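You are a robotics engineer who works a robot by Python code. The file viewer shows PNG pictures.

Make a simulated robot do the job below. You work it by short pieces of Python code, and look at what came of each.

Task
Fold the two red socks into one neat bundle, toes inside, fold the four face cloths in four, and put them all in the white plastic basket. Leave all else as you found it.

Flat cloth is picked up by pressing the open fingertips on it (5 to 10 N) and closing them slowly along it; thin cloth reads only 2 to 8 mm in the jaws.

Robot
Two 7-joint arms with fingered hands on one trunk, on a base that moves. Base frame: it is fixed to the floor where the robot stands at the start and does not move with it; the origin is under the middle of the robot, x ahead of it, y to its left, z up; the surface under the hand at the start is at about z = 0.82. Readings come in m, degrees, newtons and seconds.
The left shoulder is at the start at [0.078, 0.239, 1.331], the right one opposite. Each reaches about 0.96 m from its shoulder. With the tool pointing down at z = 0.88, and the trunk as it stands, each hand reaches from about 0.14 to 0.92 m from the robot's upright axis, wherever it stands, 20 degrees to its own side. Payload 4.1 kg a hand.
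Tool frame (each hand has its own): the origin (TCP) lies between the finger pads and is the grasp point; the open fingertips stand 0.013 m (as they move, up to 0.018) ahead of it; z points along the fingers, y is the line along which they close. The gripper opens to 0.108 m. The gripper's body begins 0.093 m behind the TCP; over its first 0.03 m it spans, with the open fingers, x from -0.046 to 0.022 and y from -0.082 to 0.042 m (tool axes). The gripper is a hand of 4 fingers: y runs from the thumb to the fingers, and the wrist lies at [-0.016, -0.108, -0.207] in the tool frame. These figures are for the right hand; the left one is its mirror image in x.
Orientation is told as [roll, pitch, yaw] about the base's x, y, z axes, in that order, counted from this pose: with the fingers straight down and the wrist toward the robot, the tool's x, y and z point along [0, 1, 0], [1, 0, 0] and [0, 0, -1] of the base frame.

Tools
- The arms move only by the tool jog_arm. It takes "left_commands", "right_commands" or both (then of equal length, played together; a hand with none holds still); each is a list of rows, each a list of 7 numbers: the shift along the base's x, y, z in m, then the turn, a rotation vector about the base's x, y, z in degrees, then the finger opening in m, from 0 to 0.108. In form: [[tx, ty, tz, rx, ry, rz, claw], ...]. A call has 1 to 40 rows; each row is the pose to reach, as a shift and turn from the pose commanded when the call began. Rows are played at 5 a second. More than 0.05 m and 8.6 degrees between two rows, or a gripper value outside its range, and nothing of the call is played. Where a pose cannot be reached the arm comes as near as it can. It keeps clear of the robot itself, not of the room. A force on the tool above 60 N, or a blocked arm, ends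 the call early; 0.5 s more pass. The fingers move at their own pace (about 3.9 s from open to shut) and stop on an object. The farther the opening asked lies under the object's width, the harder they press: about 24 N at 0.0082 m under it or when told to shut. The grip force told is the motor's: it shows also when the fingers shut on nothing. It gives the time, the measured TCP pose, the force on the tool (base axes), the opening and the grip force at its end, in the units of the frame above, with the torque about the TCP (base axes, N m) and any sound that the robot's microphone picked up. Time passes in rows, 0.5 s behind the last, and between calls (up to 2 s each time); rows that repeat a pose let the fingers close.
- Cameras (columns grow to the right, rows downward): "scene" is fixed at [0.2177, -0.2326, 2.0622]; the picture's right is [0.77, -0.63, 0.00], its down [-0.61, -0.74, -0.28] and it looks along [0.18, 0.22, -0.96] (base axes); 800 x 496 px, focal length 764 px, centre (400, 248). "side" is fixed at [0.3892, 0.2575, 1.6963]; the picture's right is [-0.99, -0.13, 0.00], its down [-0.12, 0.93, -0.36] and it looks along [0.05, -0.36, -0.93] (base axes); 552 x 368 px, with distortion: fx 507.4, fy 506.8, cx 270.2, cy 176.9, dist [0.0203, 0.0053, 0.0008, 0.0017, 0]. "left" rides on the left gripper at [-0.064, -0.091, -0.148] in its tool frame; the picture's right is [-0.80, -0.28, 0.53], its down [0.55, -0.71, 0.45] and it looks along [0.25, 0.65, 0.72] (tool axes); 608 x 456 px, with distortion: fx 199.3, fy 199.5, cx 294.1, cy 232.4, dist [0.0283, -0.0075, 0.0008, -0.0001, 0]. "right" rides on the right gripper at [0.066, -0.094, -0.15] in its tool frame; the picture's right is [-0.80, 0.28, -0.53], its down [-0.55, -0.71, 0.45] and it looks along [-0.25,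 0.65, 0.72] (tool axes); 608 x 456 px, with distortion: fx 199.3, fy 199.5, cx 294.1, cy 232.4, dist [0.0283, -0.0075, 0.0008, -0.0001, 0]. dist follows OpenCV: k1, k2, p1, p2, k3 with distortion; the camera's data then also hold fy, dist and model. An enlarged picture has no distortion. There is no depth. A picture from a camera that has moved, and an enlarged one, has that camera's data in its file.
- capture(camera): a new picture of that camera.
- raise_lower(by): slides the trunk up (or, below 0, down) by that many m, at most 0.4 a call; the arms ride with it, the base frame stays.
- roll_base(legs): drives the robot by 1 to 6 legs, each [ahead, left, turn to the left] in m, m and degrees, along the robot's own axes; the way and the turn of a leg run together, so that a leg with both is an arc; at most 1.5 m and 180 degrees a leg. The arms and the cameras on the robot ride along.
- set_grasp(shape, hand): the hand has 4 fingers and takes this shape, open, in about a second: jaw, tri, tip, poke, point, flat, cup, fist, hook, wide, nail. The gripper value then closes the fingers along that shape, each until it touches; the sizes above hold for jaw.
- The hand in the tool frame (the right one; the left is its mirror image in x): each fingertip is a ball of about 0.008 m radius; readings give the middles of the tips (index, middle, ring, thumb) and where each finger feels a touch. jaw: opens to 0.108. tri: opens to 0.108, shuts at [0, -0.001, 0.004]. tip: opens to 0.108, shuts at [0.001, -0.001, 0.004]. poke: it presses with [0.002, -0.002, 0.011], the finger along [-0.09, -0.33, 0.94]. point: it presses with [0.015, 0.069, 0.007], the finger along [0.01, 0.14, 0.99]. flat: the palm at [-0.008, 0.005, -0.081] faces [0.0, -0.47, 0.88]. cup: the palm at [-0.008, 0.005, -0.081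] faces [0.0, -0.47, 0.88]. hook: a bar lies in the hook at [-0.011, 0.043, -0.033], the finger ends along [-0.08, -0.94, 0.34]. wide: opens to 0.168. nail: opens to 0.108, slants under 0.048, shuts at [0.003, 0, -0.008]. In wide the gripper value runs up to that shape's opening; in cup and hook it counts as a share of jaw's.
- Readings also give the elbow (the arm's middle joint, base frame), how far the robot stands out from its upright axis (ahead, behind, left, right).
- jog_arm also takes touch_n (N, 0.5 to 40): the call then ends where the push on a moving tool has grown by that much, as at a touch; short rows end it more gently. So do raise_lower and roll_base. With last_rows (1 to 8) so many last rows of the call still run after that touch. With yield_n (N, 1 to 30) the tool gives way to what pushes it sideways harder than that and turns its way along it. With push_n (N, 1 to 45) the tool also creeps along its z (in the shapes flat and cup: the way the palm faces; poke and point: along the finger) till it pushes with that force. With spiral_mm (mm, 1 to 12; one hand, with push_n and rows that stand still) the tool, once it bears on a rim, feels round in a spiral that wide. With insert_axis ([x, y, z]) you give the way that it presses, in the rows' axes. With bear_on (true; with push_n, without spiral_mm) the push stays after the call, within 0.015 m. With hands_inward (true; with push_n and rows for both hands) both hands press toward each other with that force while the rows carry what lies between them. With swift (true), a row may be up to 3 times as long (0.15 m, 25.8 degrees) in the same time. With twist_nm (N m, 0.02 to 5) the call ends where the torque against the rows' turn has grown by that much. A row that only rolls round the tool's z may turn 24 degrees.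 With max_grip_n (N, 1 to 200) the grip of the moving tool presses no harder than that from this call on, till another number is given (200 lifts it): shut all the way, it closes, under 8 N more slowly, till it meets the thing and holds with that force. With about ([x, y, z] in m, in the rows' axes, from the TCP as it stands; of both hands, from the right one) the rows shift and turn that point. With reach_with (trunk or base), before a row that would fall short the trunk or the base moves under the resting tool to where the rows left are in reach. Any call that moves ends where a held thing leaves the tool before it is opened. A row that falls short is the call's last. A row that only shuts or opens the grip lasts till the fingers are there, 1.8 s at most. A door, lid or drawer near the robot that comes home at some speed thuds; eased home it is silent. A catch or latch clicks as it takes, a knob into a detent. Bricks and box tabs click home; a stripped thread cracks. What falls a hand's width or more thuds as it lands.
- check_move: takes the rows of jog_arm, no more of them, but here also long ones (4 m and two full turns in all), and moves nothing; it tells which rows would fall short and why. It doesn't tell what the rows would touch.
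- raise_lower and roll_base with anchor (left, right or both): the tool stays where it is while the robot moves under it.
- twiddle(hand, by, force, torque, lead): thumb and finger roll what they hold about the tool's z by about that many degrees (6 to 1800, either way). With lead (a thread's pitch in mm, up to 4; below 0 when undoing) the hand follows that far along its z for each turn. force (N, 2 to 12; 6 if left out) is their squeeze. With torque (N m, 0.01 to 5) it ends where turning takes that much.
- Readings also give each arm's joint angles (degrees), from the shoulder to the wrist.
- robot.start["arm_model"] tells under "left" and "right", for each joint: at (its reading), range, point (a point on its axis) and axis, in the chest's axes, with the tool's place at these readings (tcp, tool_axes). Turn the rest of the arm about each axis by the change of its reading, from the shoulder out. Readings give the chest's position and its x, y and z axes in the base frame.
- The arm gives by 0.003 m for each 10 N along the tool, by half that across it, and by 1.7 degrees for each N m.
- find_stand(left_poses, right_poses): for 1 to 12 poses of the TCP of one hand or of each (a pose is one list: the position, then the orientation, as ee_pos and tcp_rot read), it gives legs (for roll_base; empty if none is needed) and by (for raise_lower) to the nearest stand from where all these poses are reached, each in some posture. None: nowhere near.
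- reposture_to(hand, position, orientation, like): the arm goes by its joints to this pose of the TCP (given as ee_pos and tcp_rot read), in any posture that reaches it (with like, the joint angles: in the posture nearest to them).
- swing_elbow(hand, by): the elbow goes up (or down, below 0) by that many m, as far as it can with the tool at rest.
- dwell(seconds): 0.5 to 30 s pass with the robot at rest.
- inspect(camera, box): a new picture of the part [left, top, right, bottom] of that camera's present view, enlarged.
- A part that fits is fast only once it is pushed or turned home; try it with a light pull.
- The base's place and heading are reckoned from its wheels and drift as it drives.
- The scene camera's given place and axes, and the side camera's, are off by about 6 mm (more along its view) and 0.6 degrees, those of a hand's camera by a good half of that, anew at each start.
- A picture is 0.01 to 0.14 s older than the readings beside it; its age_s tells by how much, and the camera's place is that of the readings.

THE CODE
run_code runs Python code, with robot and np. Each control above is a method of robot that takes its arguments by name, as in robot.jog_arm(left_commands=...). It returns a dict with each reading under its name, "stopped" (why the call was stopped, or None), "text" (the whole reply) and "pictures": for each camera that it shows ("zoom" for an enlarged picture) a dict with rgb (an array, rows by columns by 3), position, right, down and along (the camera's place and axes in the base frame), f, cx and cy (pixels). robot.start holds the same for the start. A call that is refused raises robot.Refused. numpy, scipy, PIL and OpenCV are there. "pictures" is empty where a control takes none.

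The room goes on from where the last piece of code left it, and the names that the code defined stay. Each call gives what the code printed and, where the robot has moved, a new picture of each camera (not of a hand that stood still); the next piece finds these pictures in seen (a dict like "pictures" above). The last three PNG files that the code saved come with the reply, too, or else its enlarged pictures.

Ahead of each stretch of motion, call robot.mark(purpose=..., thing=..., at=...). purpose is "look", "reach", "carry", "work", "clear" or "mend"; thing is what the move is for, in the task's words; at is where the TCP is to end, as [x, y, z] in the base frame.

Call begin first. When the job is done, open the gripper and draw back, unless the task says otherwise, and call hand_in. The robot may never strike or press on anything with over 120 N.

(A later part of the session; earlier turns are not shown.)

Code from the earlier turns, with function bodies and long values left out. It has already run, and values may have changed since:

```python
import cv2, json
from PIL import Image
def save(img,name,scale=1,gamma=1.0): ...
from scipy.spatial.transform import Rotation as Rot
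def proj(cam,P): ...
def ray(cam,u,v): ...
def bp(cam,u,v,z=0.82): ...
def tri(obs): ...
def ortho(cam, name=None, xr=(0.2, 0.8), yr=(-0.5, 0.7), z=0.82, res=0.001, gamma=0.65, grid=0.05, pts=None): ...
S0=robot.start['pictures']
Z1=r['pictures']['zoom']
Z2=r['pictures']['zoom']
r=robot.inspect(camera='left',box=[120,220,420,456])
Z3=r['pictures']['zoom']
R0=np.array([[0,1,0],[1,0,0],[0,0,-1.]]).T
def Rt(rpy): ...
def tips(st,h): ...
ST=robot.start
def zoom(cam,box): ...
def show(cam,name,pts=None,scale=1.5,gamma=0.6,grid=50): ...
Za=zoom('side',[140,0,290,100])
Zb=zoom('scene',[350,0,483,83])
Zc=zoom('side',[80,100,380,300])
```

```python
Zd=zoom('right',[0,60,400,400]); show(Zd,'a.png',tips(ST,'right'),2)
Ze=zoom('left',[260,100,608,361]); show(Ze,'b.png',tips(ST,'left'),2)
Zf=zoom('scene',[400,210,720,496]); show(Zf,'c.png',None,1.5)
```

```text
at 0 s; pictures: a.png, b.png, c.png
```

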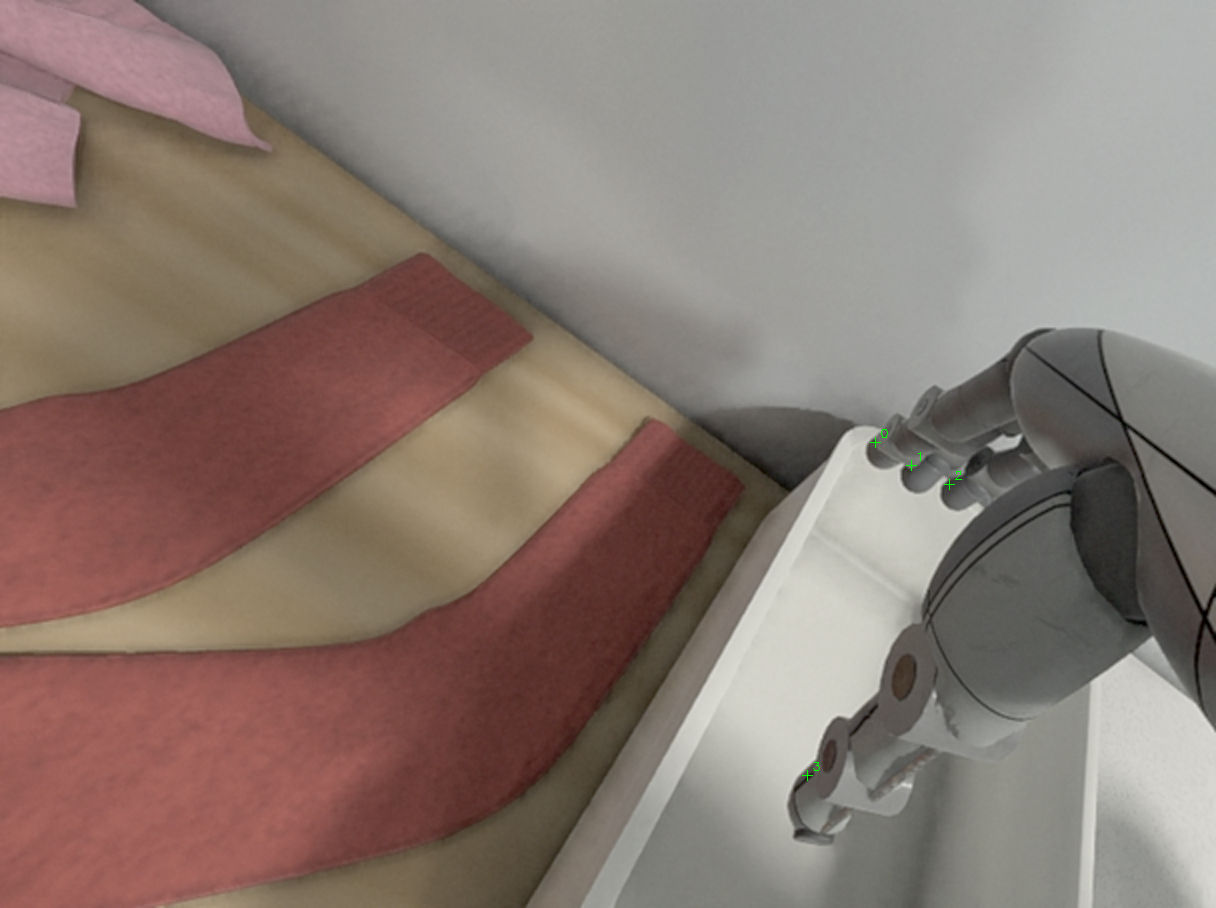

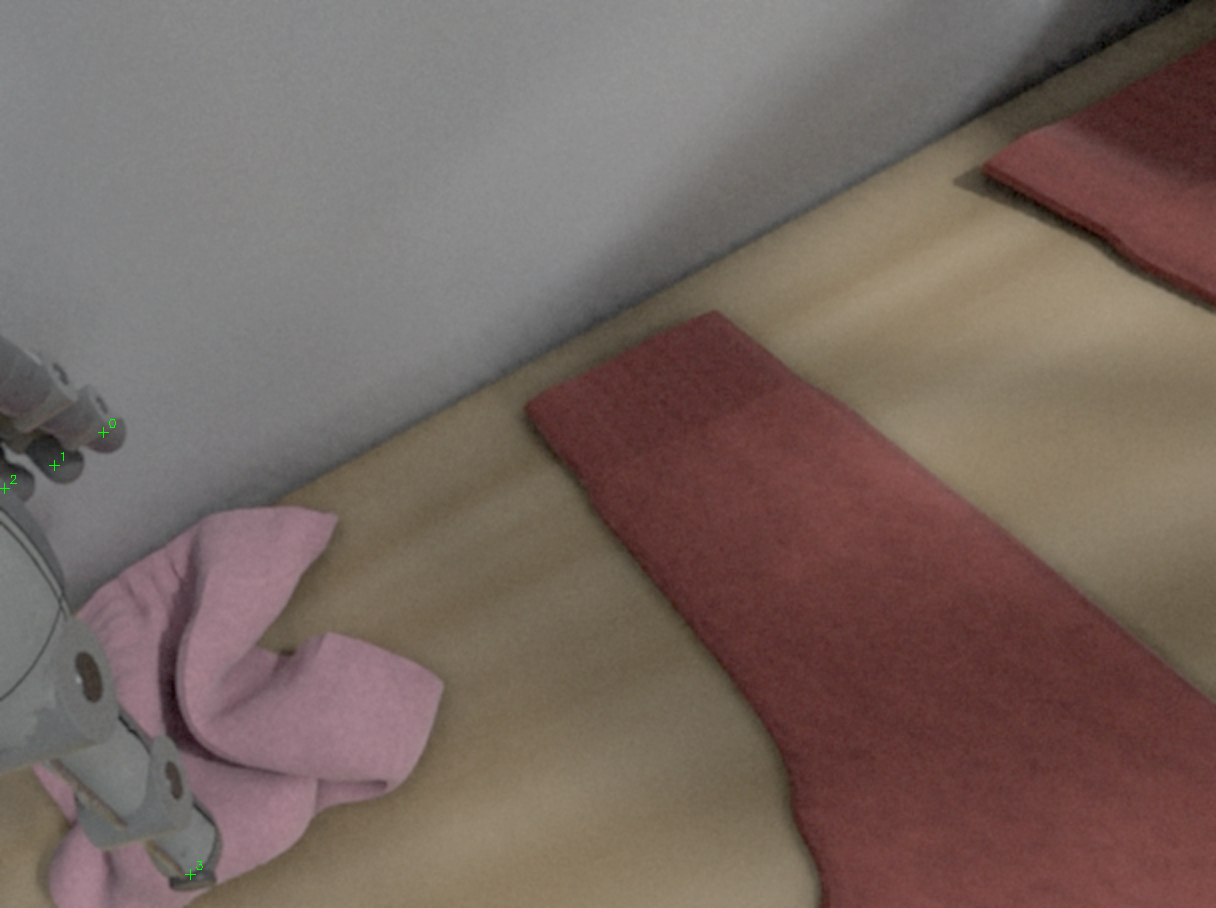

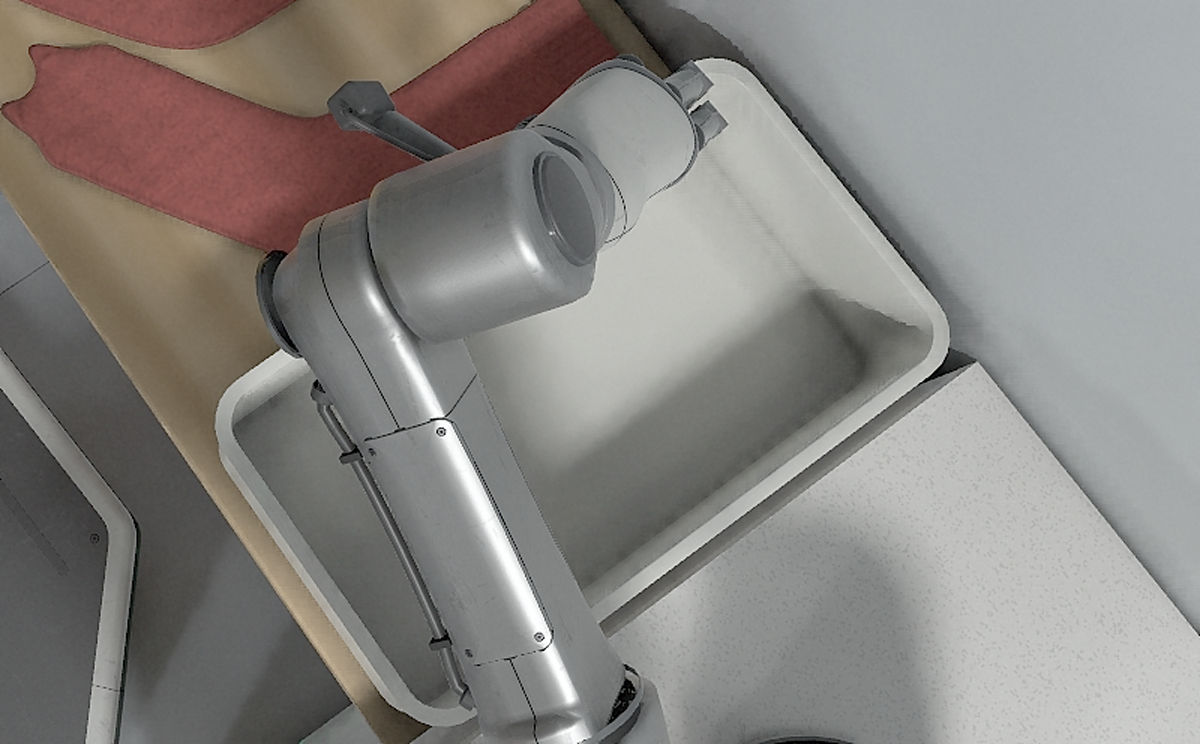

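```python
from scipy.optimize import least_squares
CN=['scene','side','left','right']
CORR={c:np.zeros(6) for c in CN}
def fix(cam,name,c=None):
    c=CORR[name] if c is None else c
    M=np.stack([cam['right'],cam['down'],cam['along']],1)
    U,_,Vt=np.linalg.svd(M); M=U@Vt
    o=dict(cam); o['position']=np.array(cam['position'])+M@c[:3]
    M2=M@Rot.from_rotvec(c[3:]).as_matrix()
    o['right'],o['down'],o['along']=M2.T
    return o
def px(u,v,s): return ((u+.5)/s-.5,(v+.5)/s-.5)
OBS=[]  # (camname,cam,ptname,u,v,sigma)
def ob(cn,cam,s,d,sig=1.0):
    for k,(u,v) in d.items(): OBS.append((cn,{kk:vv for kk,vv in cam.items() if kk!='rgb'},k,*px(u,v,s),sig))
ob('scene',Z1,1.5,dict(AL=(793,59),AR=(889,187),BL=(1008,331),BT1=(286,417),BT2=(246,500)),1.5)
ob('scene',Z2,1.5,dict(P1=(1091,324),P2=(936,433),BU=(496,126)),1.5)
ob('side',Zc,2,dict(BR=(240,102),BL=(195,244),AR=(140,424),AL=(87,586),BT1=(738,693),BT2=(833,658)),1.5)
ob('left',Ze,2,dict(AL=(526,405),AR=(716,310),BL=(983,167),P1=(338,515),P2=(444,685)),1.5)
ob('left',Z3,1.5,dict(BU=(404,574)),2)
ob('right',Zd,2,dict(AL=(424,252),AR=(533,338),BL=(653,418),BR=(744,487),P1=(272,150),P2=(77,207)),1.5)
KN={}
for h in ['left','right']:
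    for i,p in enumerate(tips(ST,h)): KN[h[0]+'t%d'%i]=p
ob('side',Za,2,dict(rt0=(207,500),rt3=(793,497)),3)
ob('scene',Zb,1.5,dict(lt0=(748,265)),4)
ob('right',Zd,2,dict(rt0=(885,449),rt1=(921,474),rt2=(959,492),rt3=(820,810)),3)
ob('left',Ze,2,dict(lt0=(105,432),lt1=(62,463),lt2=(14,483),lt3=(185,855)),3)
ZP={k:(0.824,0.004) for k in ['AL','AR','BL','BR','BT1','BT2']}
def BA():
    names=sorted({o[2] for o in OBS if o[2] not in KN})
    P0=[]
    for n in names:
        o=[o for o in OBS if o[2]==n]; P0.append(tri([(x[1],x[3],x[4]) for x in o])[0])
    x0=np.r_[np.zeros(24),np.ravel(P0)]
    def res(x,v=False):
        C={c:x[6*i:6*i+6] for i,c in enumerate(CN)}; P=dict(KN); P.update({n:x[24+3*i:27+3*i] for i,n in enumerate(names)})
        r=[]
        for cn,cam,k,u,vv,s in OBS:
            e=(proj(fix(cam,cn,C[cn]),P[k])-[u,vv]); r+=list(e/s)
            if v: print(cn,k,e.round(1))
        for c in CN:
            k=1 if c in('scene','side') else 0.6
            r+=list(C[c][:3]/(k*np.array([.006,.006,.01])))+list(C[c][3:]/(k*np.radians(.6)))
        for n,(z,s) in ZP.items(): r.append((P[n][2]-z)/s)
        if v: print({n:P[n].round(4) for n in names})
        return np.array(r)
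    s=least_squares(res,x0,x_scale=0.01,loss='soft_l1',f_scale=2); res(s.x,True)
    for i,c in enumerate(CN): CORR[c]=s.x[6*i:6*i+6]; print(c,(CORR[c][:3]*1000).round(1),np.degrees(CORR[c][3:]).round(2))
BA()
ortho(fix(S0['scene'],'scene'),'a.png',res=0.0008,z=0.823)
ortho(fix(S0['side'],'side'),'b.png',res=0.0008,z=0.823)
ortho(fix(S0['scene'],'scene'),'c.png',res=0.0008,z=0.92)
```

```text
scene AL [-0.1 -0.2]
scene AR [ 0.1 -0.7]
scene BL [-0.2  0.5]
scene BT1 [ 0.4 -0.4]
scene BT2 [-0.2  0.2]
scene P1 [0.2 0.7]
scene P2 [0.8 0.3]
scene BU [-0.   0.1]
side BR [0.3 0.4]
side BL [-0.4  0.8]
side AR [0.2 0.1]
side AL [-0.6 -0.7]
side BT1 [0.7 0. ]
side BT2 [-0.3 -0. ]
left AL [0.  0.3]
left AR [0.6 0.2]
left BL [-0.2 -0.7]
left P1 [-1.1 -0.7]
left P2 [-0.1  1.5]
left BU [-0.1 -0.1]
right AL [-0.6  0.7]
right AR [ 0.3 -0.4]
right BL [-0.3  0.5]
right BR [ 0.7 -0.3]
right P1 [-0.6  0.4]
right P2 [ 0.4 -0.9]
side rt0 [1.2 0.3]
side rt3 [-0.7 -1. ]
scene lt0 [-2.9 -1.2]
right rt0 [-0.3  1.4]
right rt1 [0.2 0.2]
right rt2 [0.5 1. ]
right rt3 [-1.  -2.5]
left lt0 [0.9 0.1]
left lt1 [-1.3  0.2]
left lt2 [-1.7  1.6]
left lt3 [ 2.2 -2.3]
{'AL': array([0.6948, 0.1191, 0.8242]), 'AR': array([0.6886, 0.0385, 0.8208]), 'BL': array([ 0.6822, -0.0553,  0.8242]), 'BR': array([ 0.676 , -0.1361,  0.8239]), 'BT1': array([0.3845, 0.1298, 0.8231]), 'BT2': array([0.3437, 0.1086, 0.8244]), 'BU': array([0.5417, 0.4794, 0.8224]), 'P1': array([0.6986, 0.2156, 0.8227]), 'P2': array([0.6042, 0.216 , 0.8278])}
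scene [-1.9  1.   4.3] [-0.66  0.03 -0.53]
side [1.  0.5 0.3] [-0.51  0.12 -0.06]
left [-0.8  0.1 -8.5] [-0.04 -0.01 -0.11]
right [-2.8 -3.6  6.4] [ 0.13 -0.18  0.1 ]
at 0 s; pictures: a.png, b.png, c.png
```

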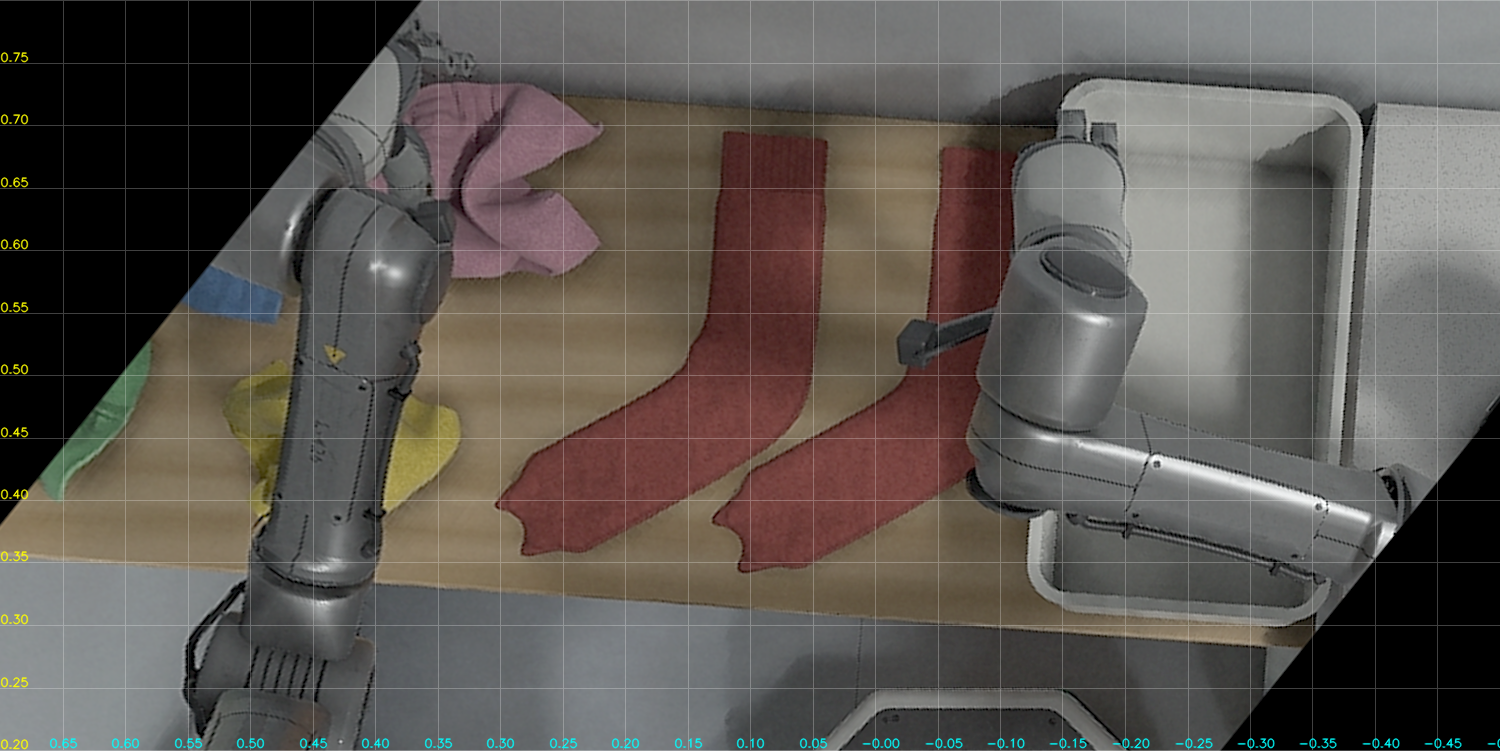

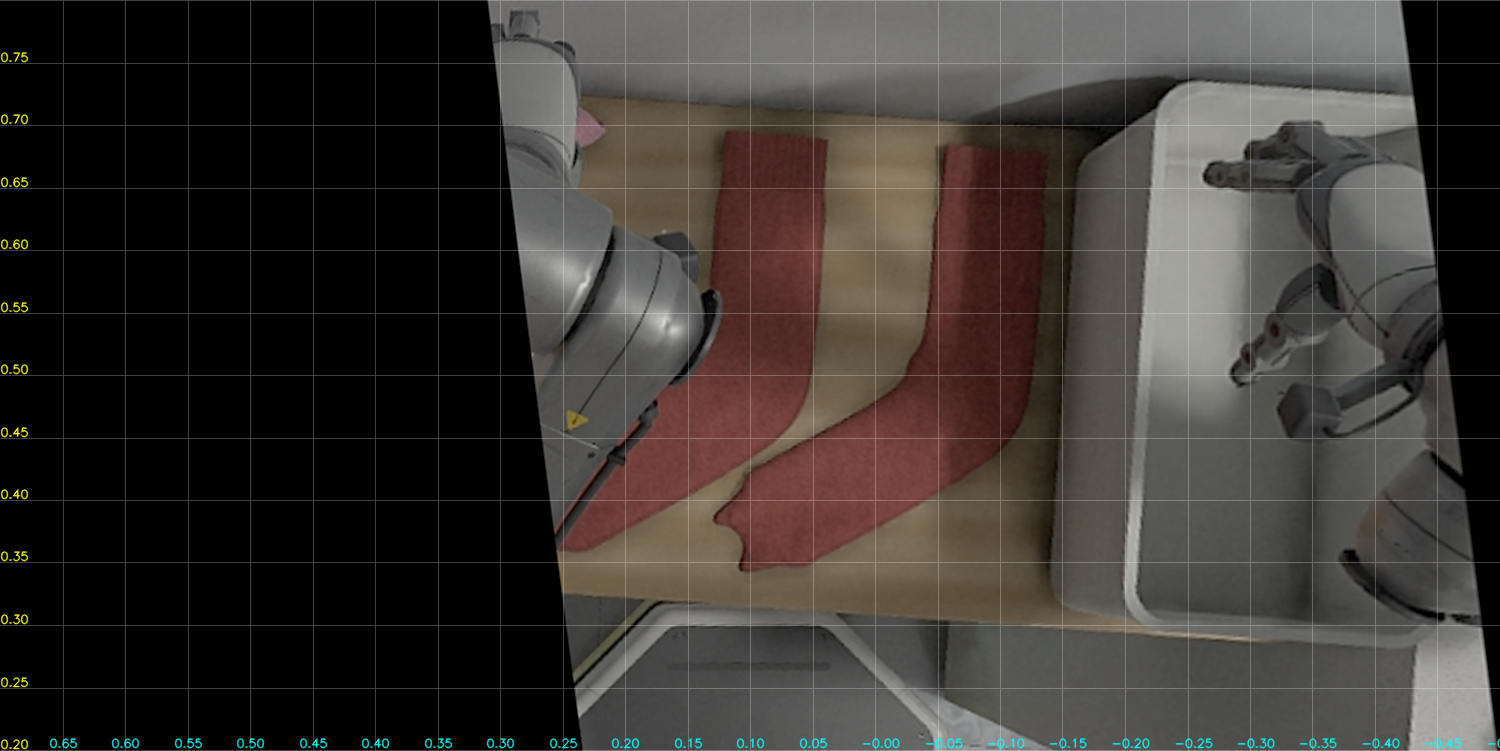

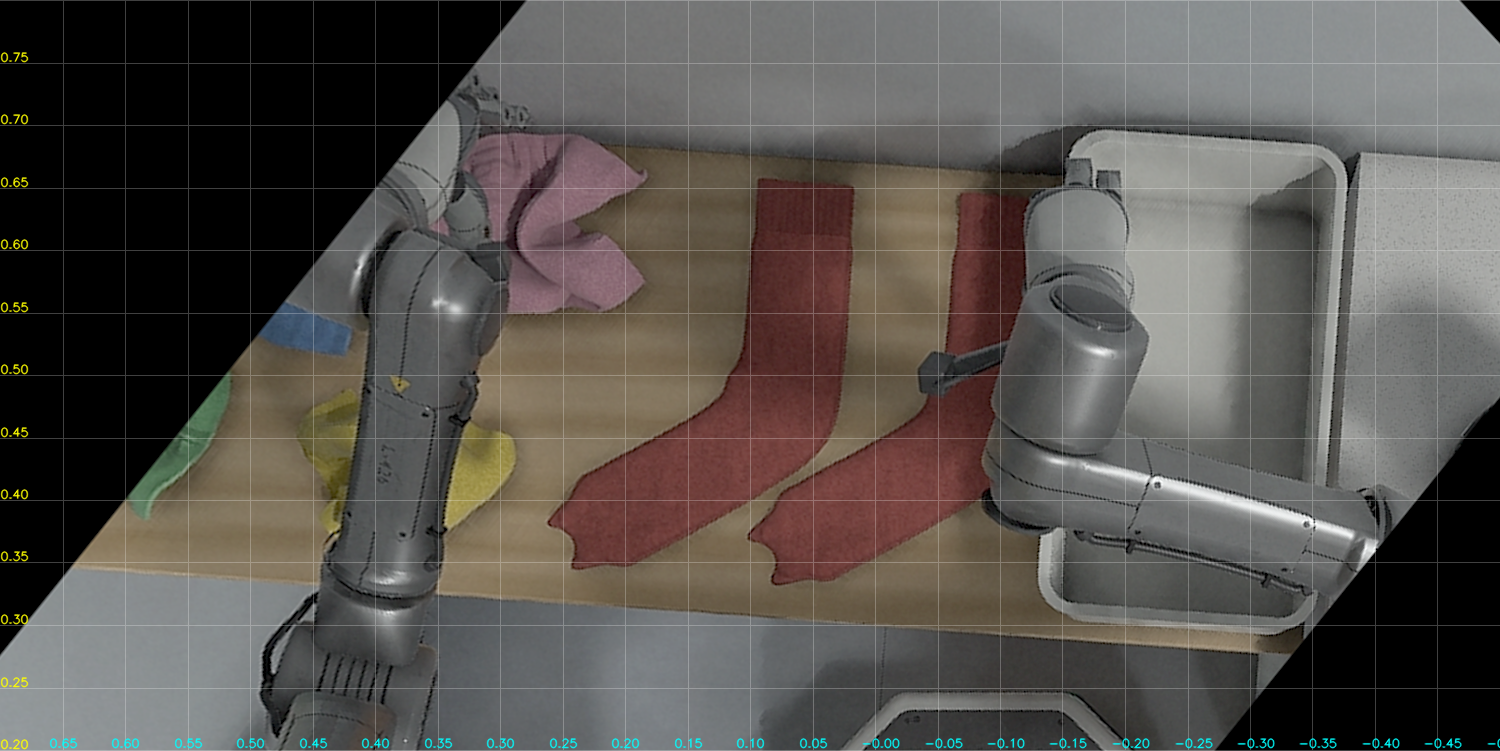

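```python
from scipy.interpolate import PchipInterpolator
np.set_printoptions(precision=4,suppress=True,linewidth=160)
OPEN={'left':0.108,'right':0.108}
def pose(h): return np.array(ST[h+'_ee_pos'],float),Rot.from_euler('xyz',ST[h+'_tcp_rot'],degrees=True)
def RR(r):
    if isinstance(r,Rot): return r
    if np.isscalar(r): return Rot.from_euler('z',r,degrees=True)
    return Rot.from_euler('xyz',r,degrees=True)
def plan(L=None,R=None,v=0.03,w=6.0,n=None,ease=True,hold=0):
    # waypoints: (pos, rot or None, opening or None); same count for both hands
    W={h:x for h,x in (('left',L),('right',R)) if x is not None}
    K={}
    for h,ws in W.items():
        p0,r0=pose(h); rows=[np.r_[0,0,0,0,0,0,OPEN[h]]]
        for wp in ws:
            p,r,o=(list(wp)+[None,None])[:3]
            d=rows[-1][:3] if p is None else np.array(p,float)-p0
            rv=rows[-1][3:6] if r is None else np.degrees((RR(r)*r0.inv()).as_rotvec())
            rows.append(np.r_[d,rv,rows[-1][6] if o is None else o])
        K[h]=np.array(rows)
    seg=np.max([np.maximum(np.linalg.norm(np.diff(k[:,:3],axis=0),axis=1)/v,np.linalg.norm(np.diff(k[:,3:6],axis=0),axis=1)/w) for k in K.values()],0)
    seg=np.maximum(seg,0.3); T=np.r_[0,np.cumsum(seg)]
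    tt=np.linspace(0,T[-1],400)
    N=n or max(1,int(np.ceil(T[-1]+(1.5 if ease else 0))))
    while True:
        if ease and N>3:
            sp=np.minimum(1,np.minimum((np.arange(N)+1)/2.5,(N-np.arange(N))/2.5)); s=np.cumsum(sp)/sp.sum()*T[-1]
        else: s=(np.arange(N)+1)/N*T[-1]
        s=np.minimum(s,T[-1])
        out={}; ok=True
        for h,k in K.items():
            a=PchipInterpolator(T,k,axis=0)(s) if len(T)>2 else k[0]+np.outer(s/T[-1],k[1]-k[0])
            a[:,6]=np.clip(a[:,6],0,0.108)
            d=np.diff(np.vstack([k[0],a]),axis=0)
            if np.linalg.norm(d[:,:3],axis=1).max()>0.049 or np.linalg.norm(d[:,3:6],axis=1).max()>8.4: ok=False
            out[h]=np.vstack([a]+[a[-1:]]*hold)
        if ok: break
        N+=1
    return out
def rep(r,hs=('left','right')):
    print('t',r['t'],'stopped:',r['stopped'])
    for h in hs:
        if h+'_ee_pos' in r: print(' ',h,r[h+'_ee_pos'],r[h+'_tcp_rot'],'F',r[h+'_force'],'w',r[h+'_width'],'g',r[h+'_finger_force'],'q',r[h+'_joint angles'])
    for line in r['text'].split('\n'):
        if not any(line.startswith(k) for k in ['t:','left_ee','right_ee','left_tcp','right_tcp','left_force','right_force','left_ft','right_ft','left_width','right_width','left_finger_f','right_finger_f','left_shape','right_shape','left_fingertips','right_fingertips','left_joint','right_joint','left_elbow','right_elbow','trunk','robot x','stands','chest']): print('  |',line)
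def upd(r,quiet=False,hs=('left','right')):
    global ST
    ST={**ST,**r}
    if not quiet: rep(r,hs)
    return r
def play(rows,quiet=False,**kw):
    N=len(next(iter(rows.values()))); assert N<=40,N
    r=robot.jog_arm(**{h+'_commands':np.round(a,5).tolist() for h,a in rows.items()},**kw)
    for h,a in rows.items(): OPEN[h]=float(a[-1,6])
    return upd(r,quiet,tuple(rows))
def go(L=None,R=None,v=0.03,w=6.0,n=None,ease=True,hold=0,quiet=False,**kw):
    return play(plan(L,R,v,w,n,ease,hold),quiet,**kw)
def chk(L=None,R=None,**kw):
    rows=plan(L,R,**kw); print(len(next(iter(rows.values()))),'rows')
    print(robot.check_move(**{h+'_commands':np.round(a,5).tolist() for h,a in rows.items()})['text'])
def cap(c): return fix(robot.capture(camera=c)['pictures'][c],c)
def zm(c,box): return fix(zoom(c,box),c)
def zat(c,P,half,aspect=None):
    cam=cap(c); H,Wd=cam['rgb'].shape[:2]
    u,v=proj(cam,P); dist=(np.array(P)-cam['position'])@cam['along']; hh=half*cam['f']/dist; hw=hh*Wd/H
    hh=min(hh,H/2);hw=min(hw,Wd/2)
    u=np.clip(u,hw,Wd-hw); v=np.clip(v,hh,H-hh)
    return zm(c,[round(u-hw),round(v-hh),round(u+hw),round(v+hh)])
Lw=[((0.50,0.19,0.95),-30,0.04),((0.39,0.085,0.89),-59,0.04),((0.385,0.08,0.85),-59,0.04)]
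Rw=[((0.585,-0.095,1.0),-2,0.04),((0.615,-0.086,0.90),-4,0.04),((0.615,-0.086,0.85),-4,0.04)]
chk(Lw,Rw)
```

```text
14 rows
every row is in reach
left fingertips at the last pose, as now bent (base frame): [[0.408, 0.023, 0.847], [0.424, 0.032, 0.847], [0.44, 0.041, 0.851], [0.358, 0.136, 0.849]]
right fingertips at the last pose, as now bent (base frame): [[0.675, -0.081, 0.847], [0.675, -0.1, 0.847], [0.674, -0.118, 0.851], [0.553, -0.089, 0.849]]
at 0 s; pictures: scene, side
```

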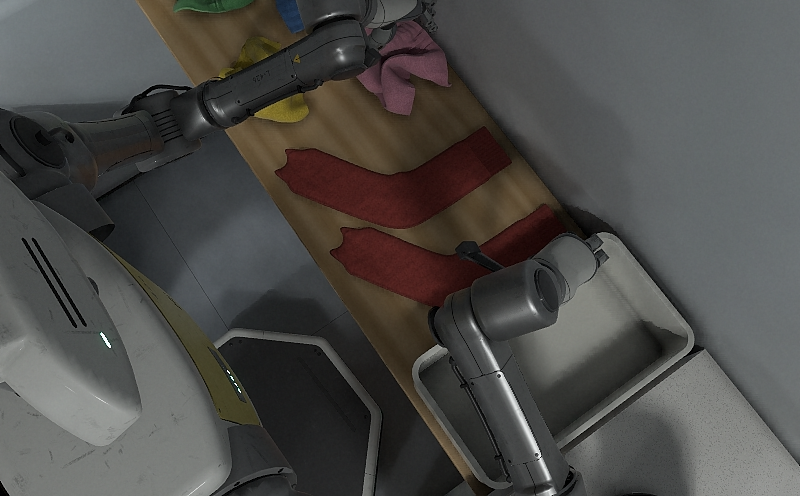

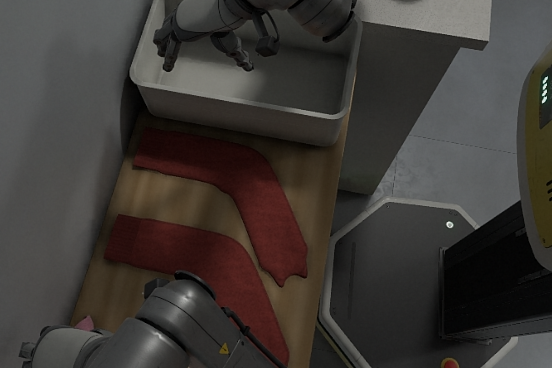

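```python
sc=fix(S0['scene'],'scene'); sd=fix(S0['side'],'side'); rc=fix(S0['right'],'right')
for z in (0.92,1.0,1.1): print(z,bp(sc,645,493,z),bp(sd,405,0,z),bp(rc,440,448,z),bp(sd,488,40,z))
show(zm('right',[360,300,608,456]),'a.png',scale=2)
show(zm('side',[330,0,552,148]),'b.png',scale=2)
show(zm('scene',[520,340,770,496]),'c.png',scale=1.2)
```

```text
0.92 [ 0.4658 -0.4815  0.92  ] [ 0.2186 -0.4126  0.92  ] [ 0.4847 -0.5147  0.92  ] [ 0.0674 -0.3421  0.92  ]
1.0 [ 0.4483 -0.4639  1.    ] [ 0.2361 -0.3434  1.    ] [ 0.4736 -0.3781  1.    ] [ 0.1005 -0.2802  1.    ]
1.1 [ 0.4263 -0.4419  1.1   ] [ 0.2579 -0.257   1.1   ] [ 0.4599 -0.2074  1.1   ] [ 0.1418 -0.2029  1.1   ]
at 0 s; pictures: a.png, b.png, c.png
```

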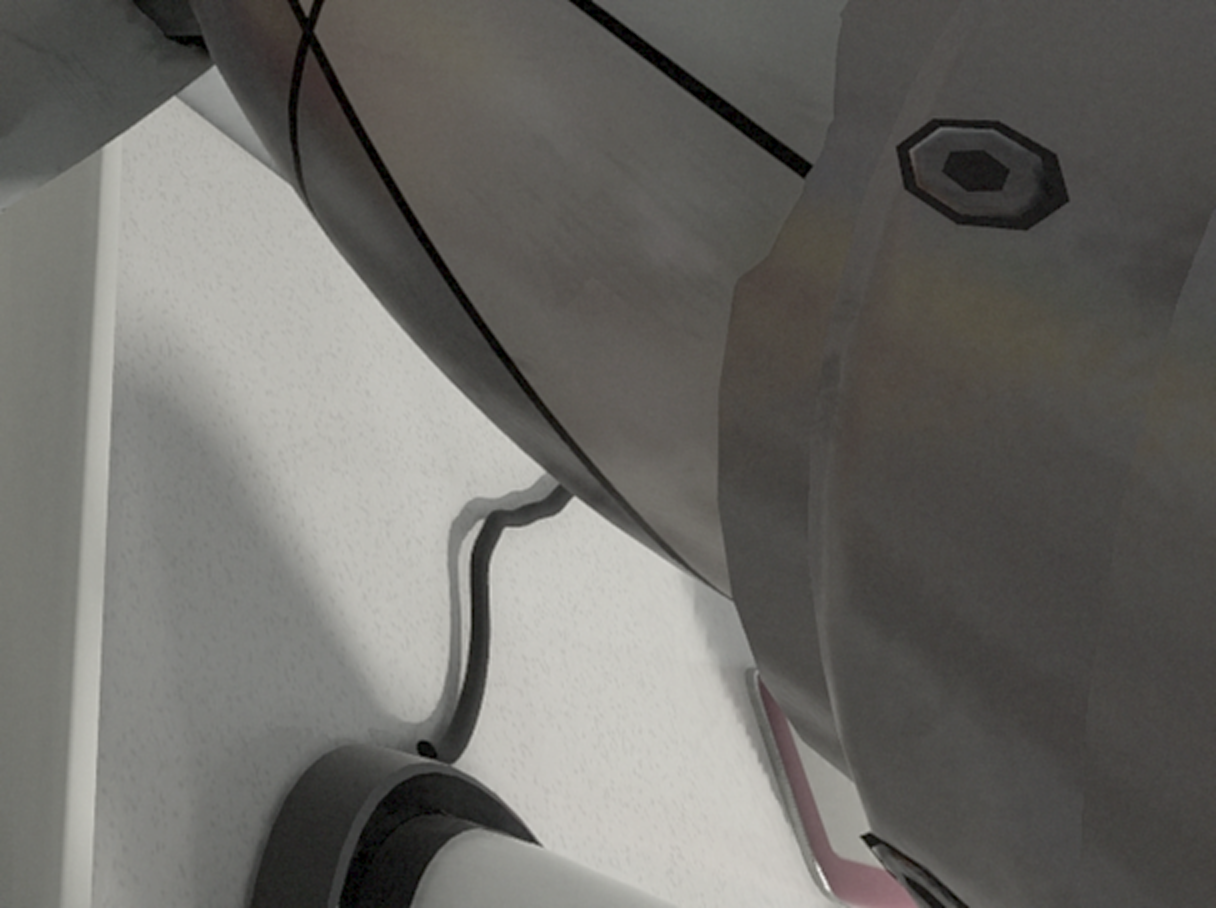

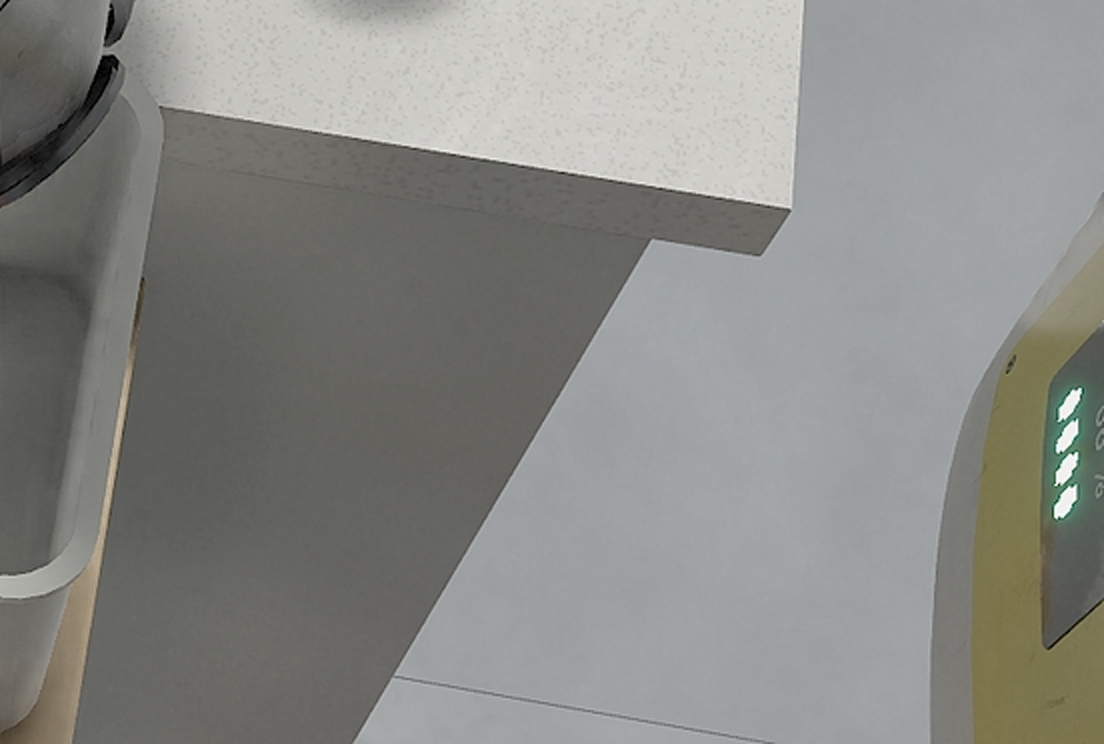

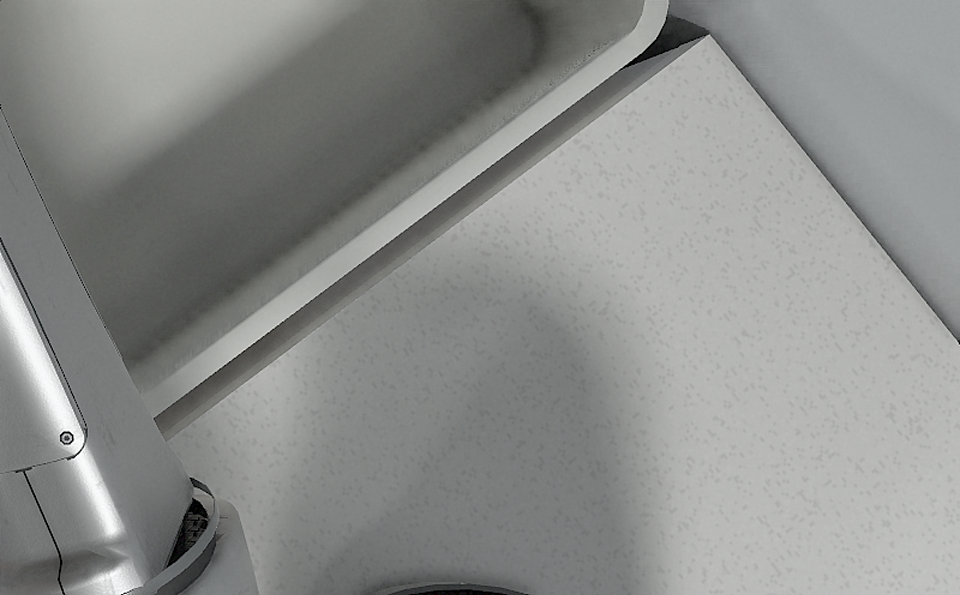

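```python
AM=robot.start['arm_model']
def fk(h,q,chest=None):
    m=AM[h]; Rm=np.eye(3); t=np.zeros(3); pts=[];axs=[]
    for i in range(7):
        p=np.array(m['point'][i]); a=np.array(m['axis'][i]); a=a/np.linalg.norm(a)
        pts.append(Rm@p+t); axs.append(Rm@a)
        Q=Rot.from_rotvec(a*np.radians(q[i]-m['at'][i])).as_matrix()
        t=t+Rm@(p-Q@p); Rm=Rm@Q
    tcp=Rm@np.array(m['tcp'])+t; Ra=Rm@np.array(m['tool_axes']).T
    c=np.array(ST['chest position']) if chest is None else np.array(chest); A=np.array(ST['chest axes']).T
    return c+A@tcp,A@Ra,np.array(pts)@A.T+c,np.array(axs)@A.T
def simik(h,wps,q=None,chest=None,p0=None,steps=25,verbose=True):
    q=np.array(ST[h+'_joint angles'] if q is None else q,float); lim=np.array(AM[h]['range'])
    p,Ra,_,_=fk(h,q,chest); ra=Rot.from_matrix(Ra@R0.T)
    for P,r in wps:
        r=RR(r); dv=(r*ra.inv()).as_rotvec()
        for s in np.linspace(0,1,steps+1)[1:]:
            Pt=p+(np.array(P)-p)*s; Rg=(Rot.from_rotvec(dv*s)*ra).as_matrix()@R0
            for it in range(4):
                pp,Rr,pts,axs=fk(h,q,chest)
                e=np.r_[Pt-pp,0.3*Rot.from_matrix(Rg@Rr.T).as_rotvec()]
                J=np.vstack([np.cross(axs,pp-pts).T,0.3*axs.T])
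                q=np.clip(q+np.degrees(J.T@np.linalg.solve(J@J.T+1e-5*np.eye(6),e)),lim[:,0],lim[:,1])
        p=np.array(P,float); ra=r
        pp,Rr,pts,axs=fk(h,q,chest)
        if verbose: print(h,np.round(P,3),'err %.3f'%np.linalg.norm(pp-P),'q',q.round(0),'elbow',pts[3].round(3),'wrist',pts[5].round(3))
    return q
print(fk('right',ST['right_joint angles'])[0],fk('left',ST['left_joint angles'])[0])
for dz in (0,0.09):
    ch=np.array(ST['chest position'])+[0,0,dz]
    simik('right',[(w[0],w[1]) for w in Rw]+[((0.63,0.09,0.95),-4),((0.45,-0.25,1.1),-4),((0.45,-0.25,0.85),-4)],chest=ch)
    simik('left',[(w[0],w[1]) for w in Lw]+[((0.4,0.26,0.95),-59)],chest=ch)
```

```text
[ 0.5344 -0.163   1.0225] [0.6156 0.265  0.9857]
right [ 0.585 -0.095  1.   ] err 0.000 q [ 39.  32. -54. 121.  17. -98.  71.] elbow [ 0.335 -0.392  1.088] wrist [ 0.476 -0.107  1.207]
right [ 0.615 -0.086  0.9  ] err 0.000 q [ 36.  28. -59. 105.  10. -84.  73.] elbow [ 0.318 -0.373  1.061] wrist [ 0.506 -0.095  1.107]
right [ 0.615 -0.086  0.85 ] err 0.000 q [ 33.  27. -61.  98.   6. -78.  74.] elbow [ 0.305 -0.367  1.047] wrist [ 0.506 -0.095  1.057]
right [0.63 0.09 0.95] err 0.000 q [ 49.   7. -61.  89.  10. -92.  77.] elbow [ 0.375 -0.216  1.084] wrist [0.521 0.081 1.157]
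right [ 0.45 -0.25  1.1 ] err 0.059 q [  20.   45.  -24.  144.   29. -115.   63.] elbow [ 0.223 -0.492  1.081] wrist [ 0.393 -0.272  1.279]
right [ 0.45 -0.25  0.85] err 0.000 q [ -5.  34. -36. 126.  -4. -75.  51.] elbow [ 0.062 -0.44   1.002] wrist [ 0.341 -0.259  1.057]
left [0.5  0.19 0.95] err 0.000 q [  8.  26. -22. 132.  25. -88.  11.] elbow [0.152 0.392 0.986] wrist [0.414 0.258 1.157]
left [0.39  0.085 0.89 ] err 0.000 q [  1.  26. -39. 135.  26. -80.  -5.] elbow [0.101 0.388 0.976] wrist [0.348 0.186 1.097]
left [0.385 0.08  0.85 ] err 0.000 q [ -2.  25. -41. 130.  24. -74.  -8.] elbow [0.082 0.382 0.973] wrist [0.343 0.181 1.057]
left [0.4  0.26 0.95] err 0.000 q [ -5.  50. -13. 141.  58. -74. -14.] elbow [0.069 0.527 1.075] wrist [0.358 0.361 1.157]
right [ 0.585 -0.095  1.   ] err 0.000 q [ 33.  31. -58. 112.   9. -87.  72.] elbow [ 0.3   -0.391  1.146] wrist [ 0.476 -0.107  1.207]
right [ 0.615 -0.086  0.9  ] err 0.000 q [ 31.  25. -62.  92.   3. -72.  75.] elbow [ 0.293 -0.357  1.125] wrist [ 0.506 -0.095  1.107]
right [ 0.615 -0.086  0.85 ] err 0.000 q [ 30.  23. -64.  84.   0. -65.  77.] elbow [ 0.284 -0.343  1.114] wrist [ 0.506 -0.095  1.057]
right [0.63 0.09 0.95] err 0.000 q [ 43.   4. -64.  77.   4. -81.  78.] elbow [ 0.344 -0.206  1.143] wrist [0.521 0.081 1.157]
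right [ 0.45 -0.25  1.1 ] err 0.024 q [ 13.  53. -39. 144.  15. -97.  68.] elbow [ 0.171 -0.527  1.184] wrist [ 0.355 -0.263  1.294]
right [ 0.45 -0.25  0.85] err 0.000 q [ -0.  41. -50. 111. -10. -61.  69.] elbow [ 0.089 -0.475  1.116] wrist [ 0.341 -0.259  1.057]
left [0.5  0.19 0.95] err 0.000 q [  2.  25. -26. 121.  20. -73.   7.] elbow [0.113 0.388 1.068] wrist [0.414 0.258 1.157]
left [0.39  0.085 0.89 ] err 0.000 q [ -2.  26. -43. 123.  24. -65. -10.] elbow [0.078 0.391 1.066] wrist [0.348 0.186 1.097]
left [0.385 0.08  0.85 ] err 0.000 q [ -4.  25. -44. 116.  23. -59. -12.] elbow [0.068 0.381 1.062] wrist [0.343 0.181 1.057]
left [0.4  0.26 0.95] err 0.000 q [ -6.  52. -26. 131.  52. -58. -17.] elbow [0.061 0.532 1.171] wrist [0.358 0.361 1.157]
at 0 s; pictures: none, as the robot has not moved
```

```python
robot.mark(purpose="reach",thing="red sock",at=[0.615,-0.086,0.835])
r=upd(robot.raise_lower(by=0.085,anchor='both'))
print(ST['left_elbow'],ST['right_elbow'],ST['chest position'])
SL1=cap('left')
Lw=[((0.50,0.19,0.94),-30,0.04),((0.395,0.087,0.885),-57,0.04),((0.387,0.080,0.848),-59,0.04)]
Rw=[((0.575,-0.095,1.0),-2,0.04),((0.61,-0.085,0.90),-4,0.04),((0.612,-0.086,0.848),-4,0.04)]
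r=go(Lw,Rw,v=0.025)
print(ST['left_elbow'],ST['right_elbow'],ST['chest position'])
print(tips(ST,'left'),tips(ST,'right'))
```

```text
t 2.0 stopped: None
  left [0.6185, 0.2641, 0.9821] [0.0, 0.1, 0.0] F [-1.3, 0.5, 1.1] w 0.1078 g 0.2 q [14.3, 20.4, -17.2, 107.4, 9.1, -79.7, 26.1]
  right [0.5382, -0.1627, 1.0201] [0.0, 0.1, 0.0] F [0.3, 0.7, 0.1] w 0.1078 g 0.0 q [25.7, 41.4, -53.9, 126.0, 10.6, -87.5, 69.0]
[0.199, 0.358, 1.072] [0.252, -0.46, 1.154] [0.0047, -0.0001, 1.4144]
t 6.4 stopped: None
  left [0.3863, 0.08, 0.8499] [-0.2, 0.0, -58.9] F [-1.0, 0.0, 0.8] w 0.0409 g 0.0 q [-2.7, 26.4, -45.6, 117.6, 22.4, -59.5, -10.0]
  right [0.6113, -0.0864, 0.8491] [-0.2, 0.2, -4.1] F [-1.0, -1.3, 0.9] w 0.0399 g 0.1 q [29.0, 23.0, -62.9, 85.7, 0.0, -66.8, 76.1]
  | left joints allow a turn about the tool's z of: [130.0, -50.0]
  | right joints allow a turn about the tool's z of: [120.0, -70.0]
[0.073, 0.39, 1.061] [0.279, -0.346, 1.106] [0.0038, 0.0003, 1.4137]
[[0.3941 0.0527 0.846 ]
 [0.4092 0.061  0.8462]
 [0.4233 0.0695 0.8506]
 [0.3734 0.1053 0.8465]] [[ 0.6386 -0.0797  0.8448]
 [ 0.6378 -0.0985  0.8437]
 [ 0.6369 -0.1148  0.8486]
 [ 0.5835 -0.0863  0.8468]]
at 6 s; pictures: scene, right, left, side
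```

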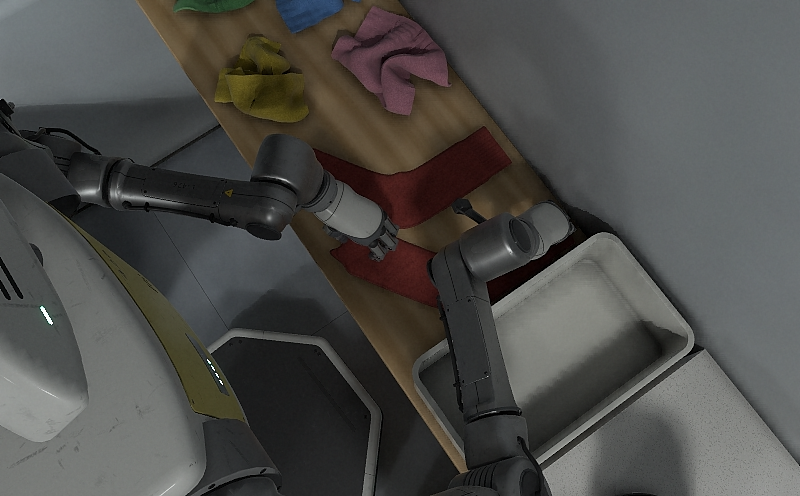

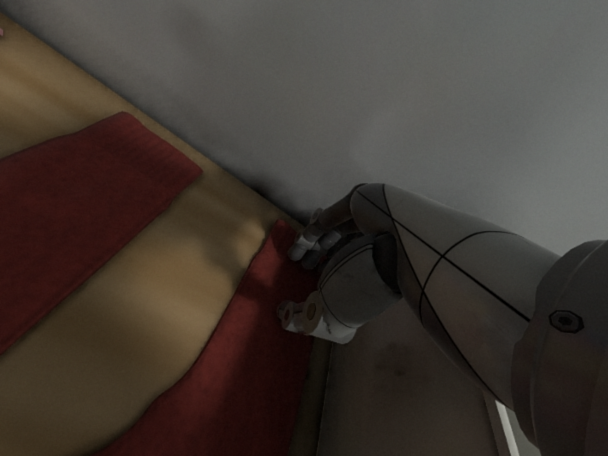

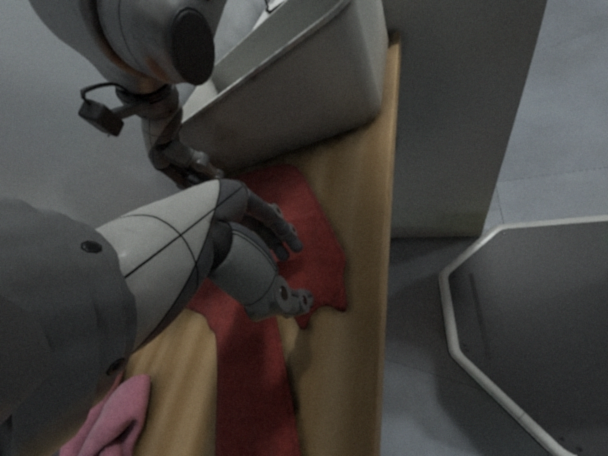

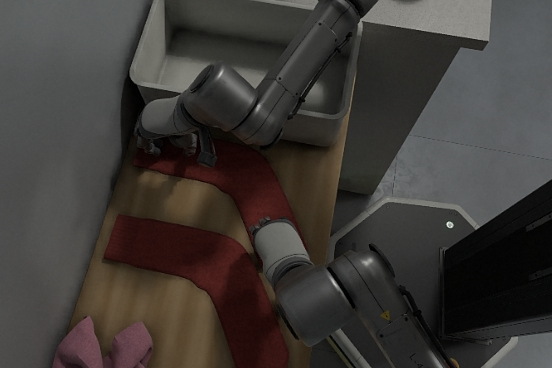

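```python
ZY0=zm('scene',[160,0,480,150]); show(ZY0,'c.png')
def pinch(hs,push=6,pre=7,ncl=9,post=2,shift=None,to=0.0,**kw):
    rows={}
    for h in hs:
        o=OPEN[h]; a=np.zeros((pre+ncl+post,7)); s=np.r_[np.zeros(pre),np.linspace(0,1,ncl+1)[1:],np.ones(post)]
        a[:,6]=o+(to-o)*s
        if shift is not None and h in shift: a[:,:3]=np.outer(s,shift[h])
        rows[h]=a
    return play(rows,push_n=push,**kw)
robot.mark(purpose="reach",thing="red sock",at=[0.612,-0.086,0.834])
r=pinch(['left','right'])
print(r['text'])
print(tips(ST,'left'),tips(ST,'right'))
show(zm('left',[200,200,400,350]),'a.png',scale=1.5,gamma=0.5)
show(zm('right',[200,200,400,350]),'b.png',scale=1.5,gamma=0.5)
```

```text
t 12.9 stopped: None
  left [0.3874, 0.0802, 0.8336] [-0.2, -0.2, -58.8] F [0.9, -0.6, 4.6] w 0.0035 g 24.0 q [-2.7, 26.0, -45.9, 114.6, 22.6, -56.8, -11.0]
  right [0.6115, -0.0852, 0.8335] [0.0, -0.3, -4.0] F [-1.2, 1.4, 5.5] w 0.0053 g 24.1 q [28.4, 21.9, -63.1, 82.6, -1.5, -63.9, 76.7]
  | left_mean force: [0.48, -0.39, 3.42]
  | right_mean force: [-0.32, -0.62, 4.26]
  | left joints allow a turn about the tool's z of: [160.0, -50.0]
  | right joints allow a turn about the tool's z of: [110.0, -70.0]
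t: 12.9
left_ee_pos: [0.3874, 0.0802, 0.8336]
left_tcp_rot: [-0.2, -0.2, -58.8]
left_force: [0.9, -0.6, 4.6]
left_mean force: [0.48, -0.39, 3.42]
left_ft_torque: [0.17, 0.06, 0.08]
left_width: 0.0035
left_finger_force: 24.0
left_shape: jaw
left_fingertips: [[-0.0127, 0.0086, 0.0039], [0.0104, 0.0071, 0.0036], [0.0265, 0.0046, 0.0008], [-0.0023, -0.0027, 0.0001]]
left_joint angles: [-2.7, 26.0, -45.9, 114.6, 22.6, -56.8, -11.0]
left_elbow: [0.073, 0.387, 1.059]
right_ee_pos: [0.6115, -0.0852, 0.8335]
right_tcp_rot: [0.0, -0.3, -4.0]
right_force: [-1.2, 1.4, 5.5]
right_mean force: [-0.32, -0.62, 4.26]
right_ft_torque: [-0.05, -0.18, -0.19]
right_width: 0.0053
right_finger_force: 24.1
right_shape: jaw
right_fingertips: [[0.0096, 0.0101, 0.0046], [-0.0096, 0.0078, 0.0033], [-0.0272, 0.0059, -0.0004], [0.0019, -0.0032, 0.0006]]
right_joint angles: [28.4, 21.9, -63.1, 82.6, -1.5, -63.9, 76.7]
right_elbow: [0.275, -0.34, 1.101]
left joints allow a turn about the tool's z of: [160.0, -50.0]
right joints allow a turn about the tool's z of: [110.0, -70.0]
trunk travel left (down, up): [-0.921, 0.019]
robot x, y, heading: [0.001, 0.0007, -0.1]
stands out: [0.66, 0.29, 0.47, 0.42]
chest position: [0.0026, 0.0005, 1.4138]
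chest axes: [[1.0, 0.0, -0.0018], [0.0, 1.0, -0.0004], [0.0018, 0.0004, 1.0]]
[[0.381  0.0662 0.8298]
 [0.4    0.0795 0.83  ]
 [0.4124 0.09   0.8327]
 [0.384  0.0813 0.8335]] [[ 0.6223 -0.0763  0.829 ]
 [ 0.6186 -0.0953  0.8302]
 [ 0.6155 -0.1127  0.8339]
 [ 0.6084 -0.0831  0.8329]]
at 13 s; pictures: scene, right, left, side, c.png, a.png, b.png
```

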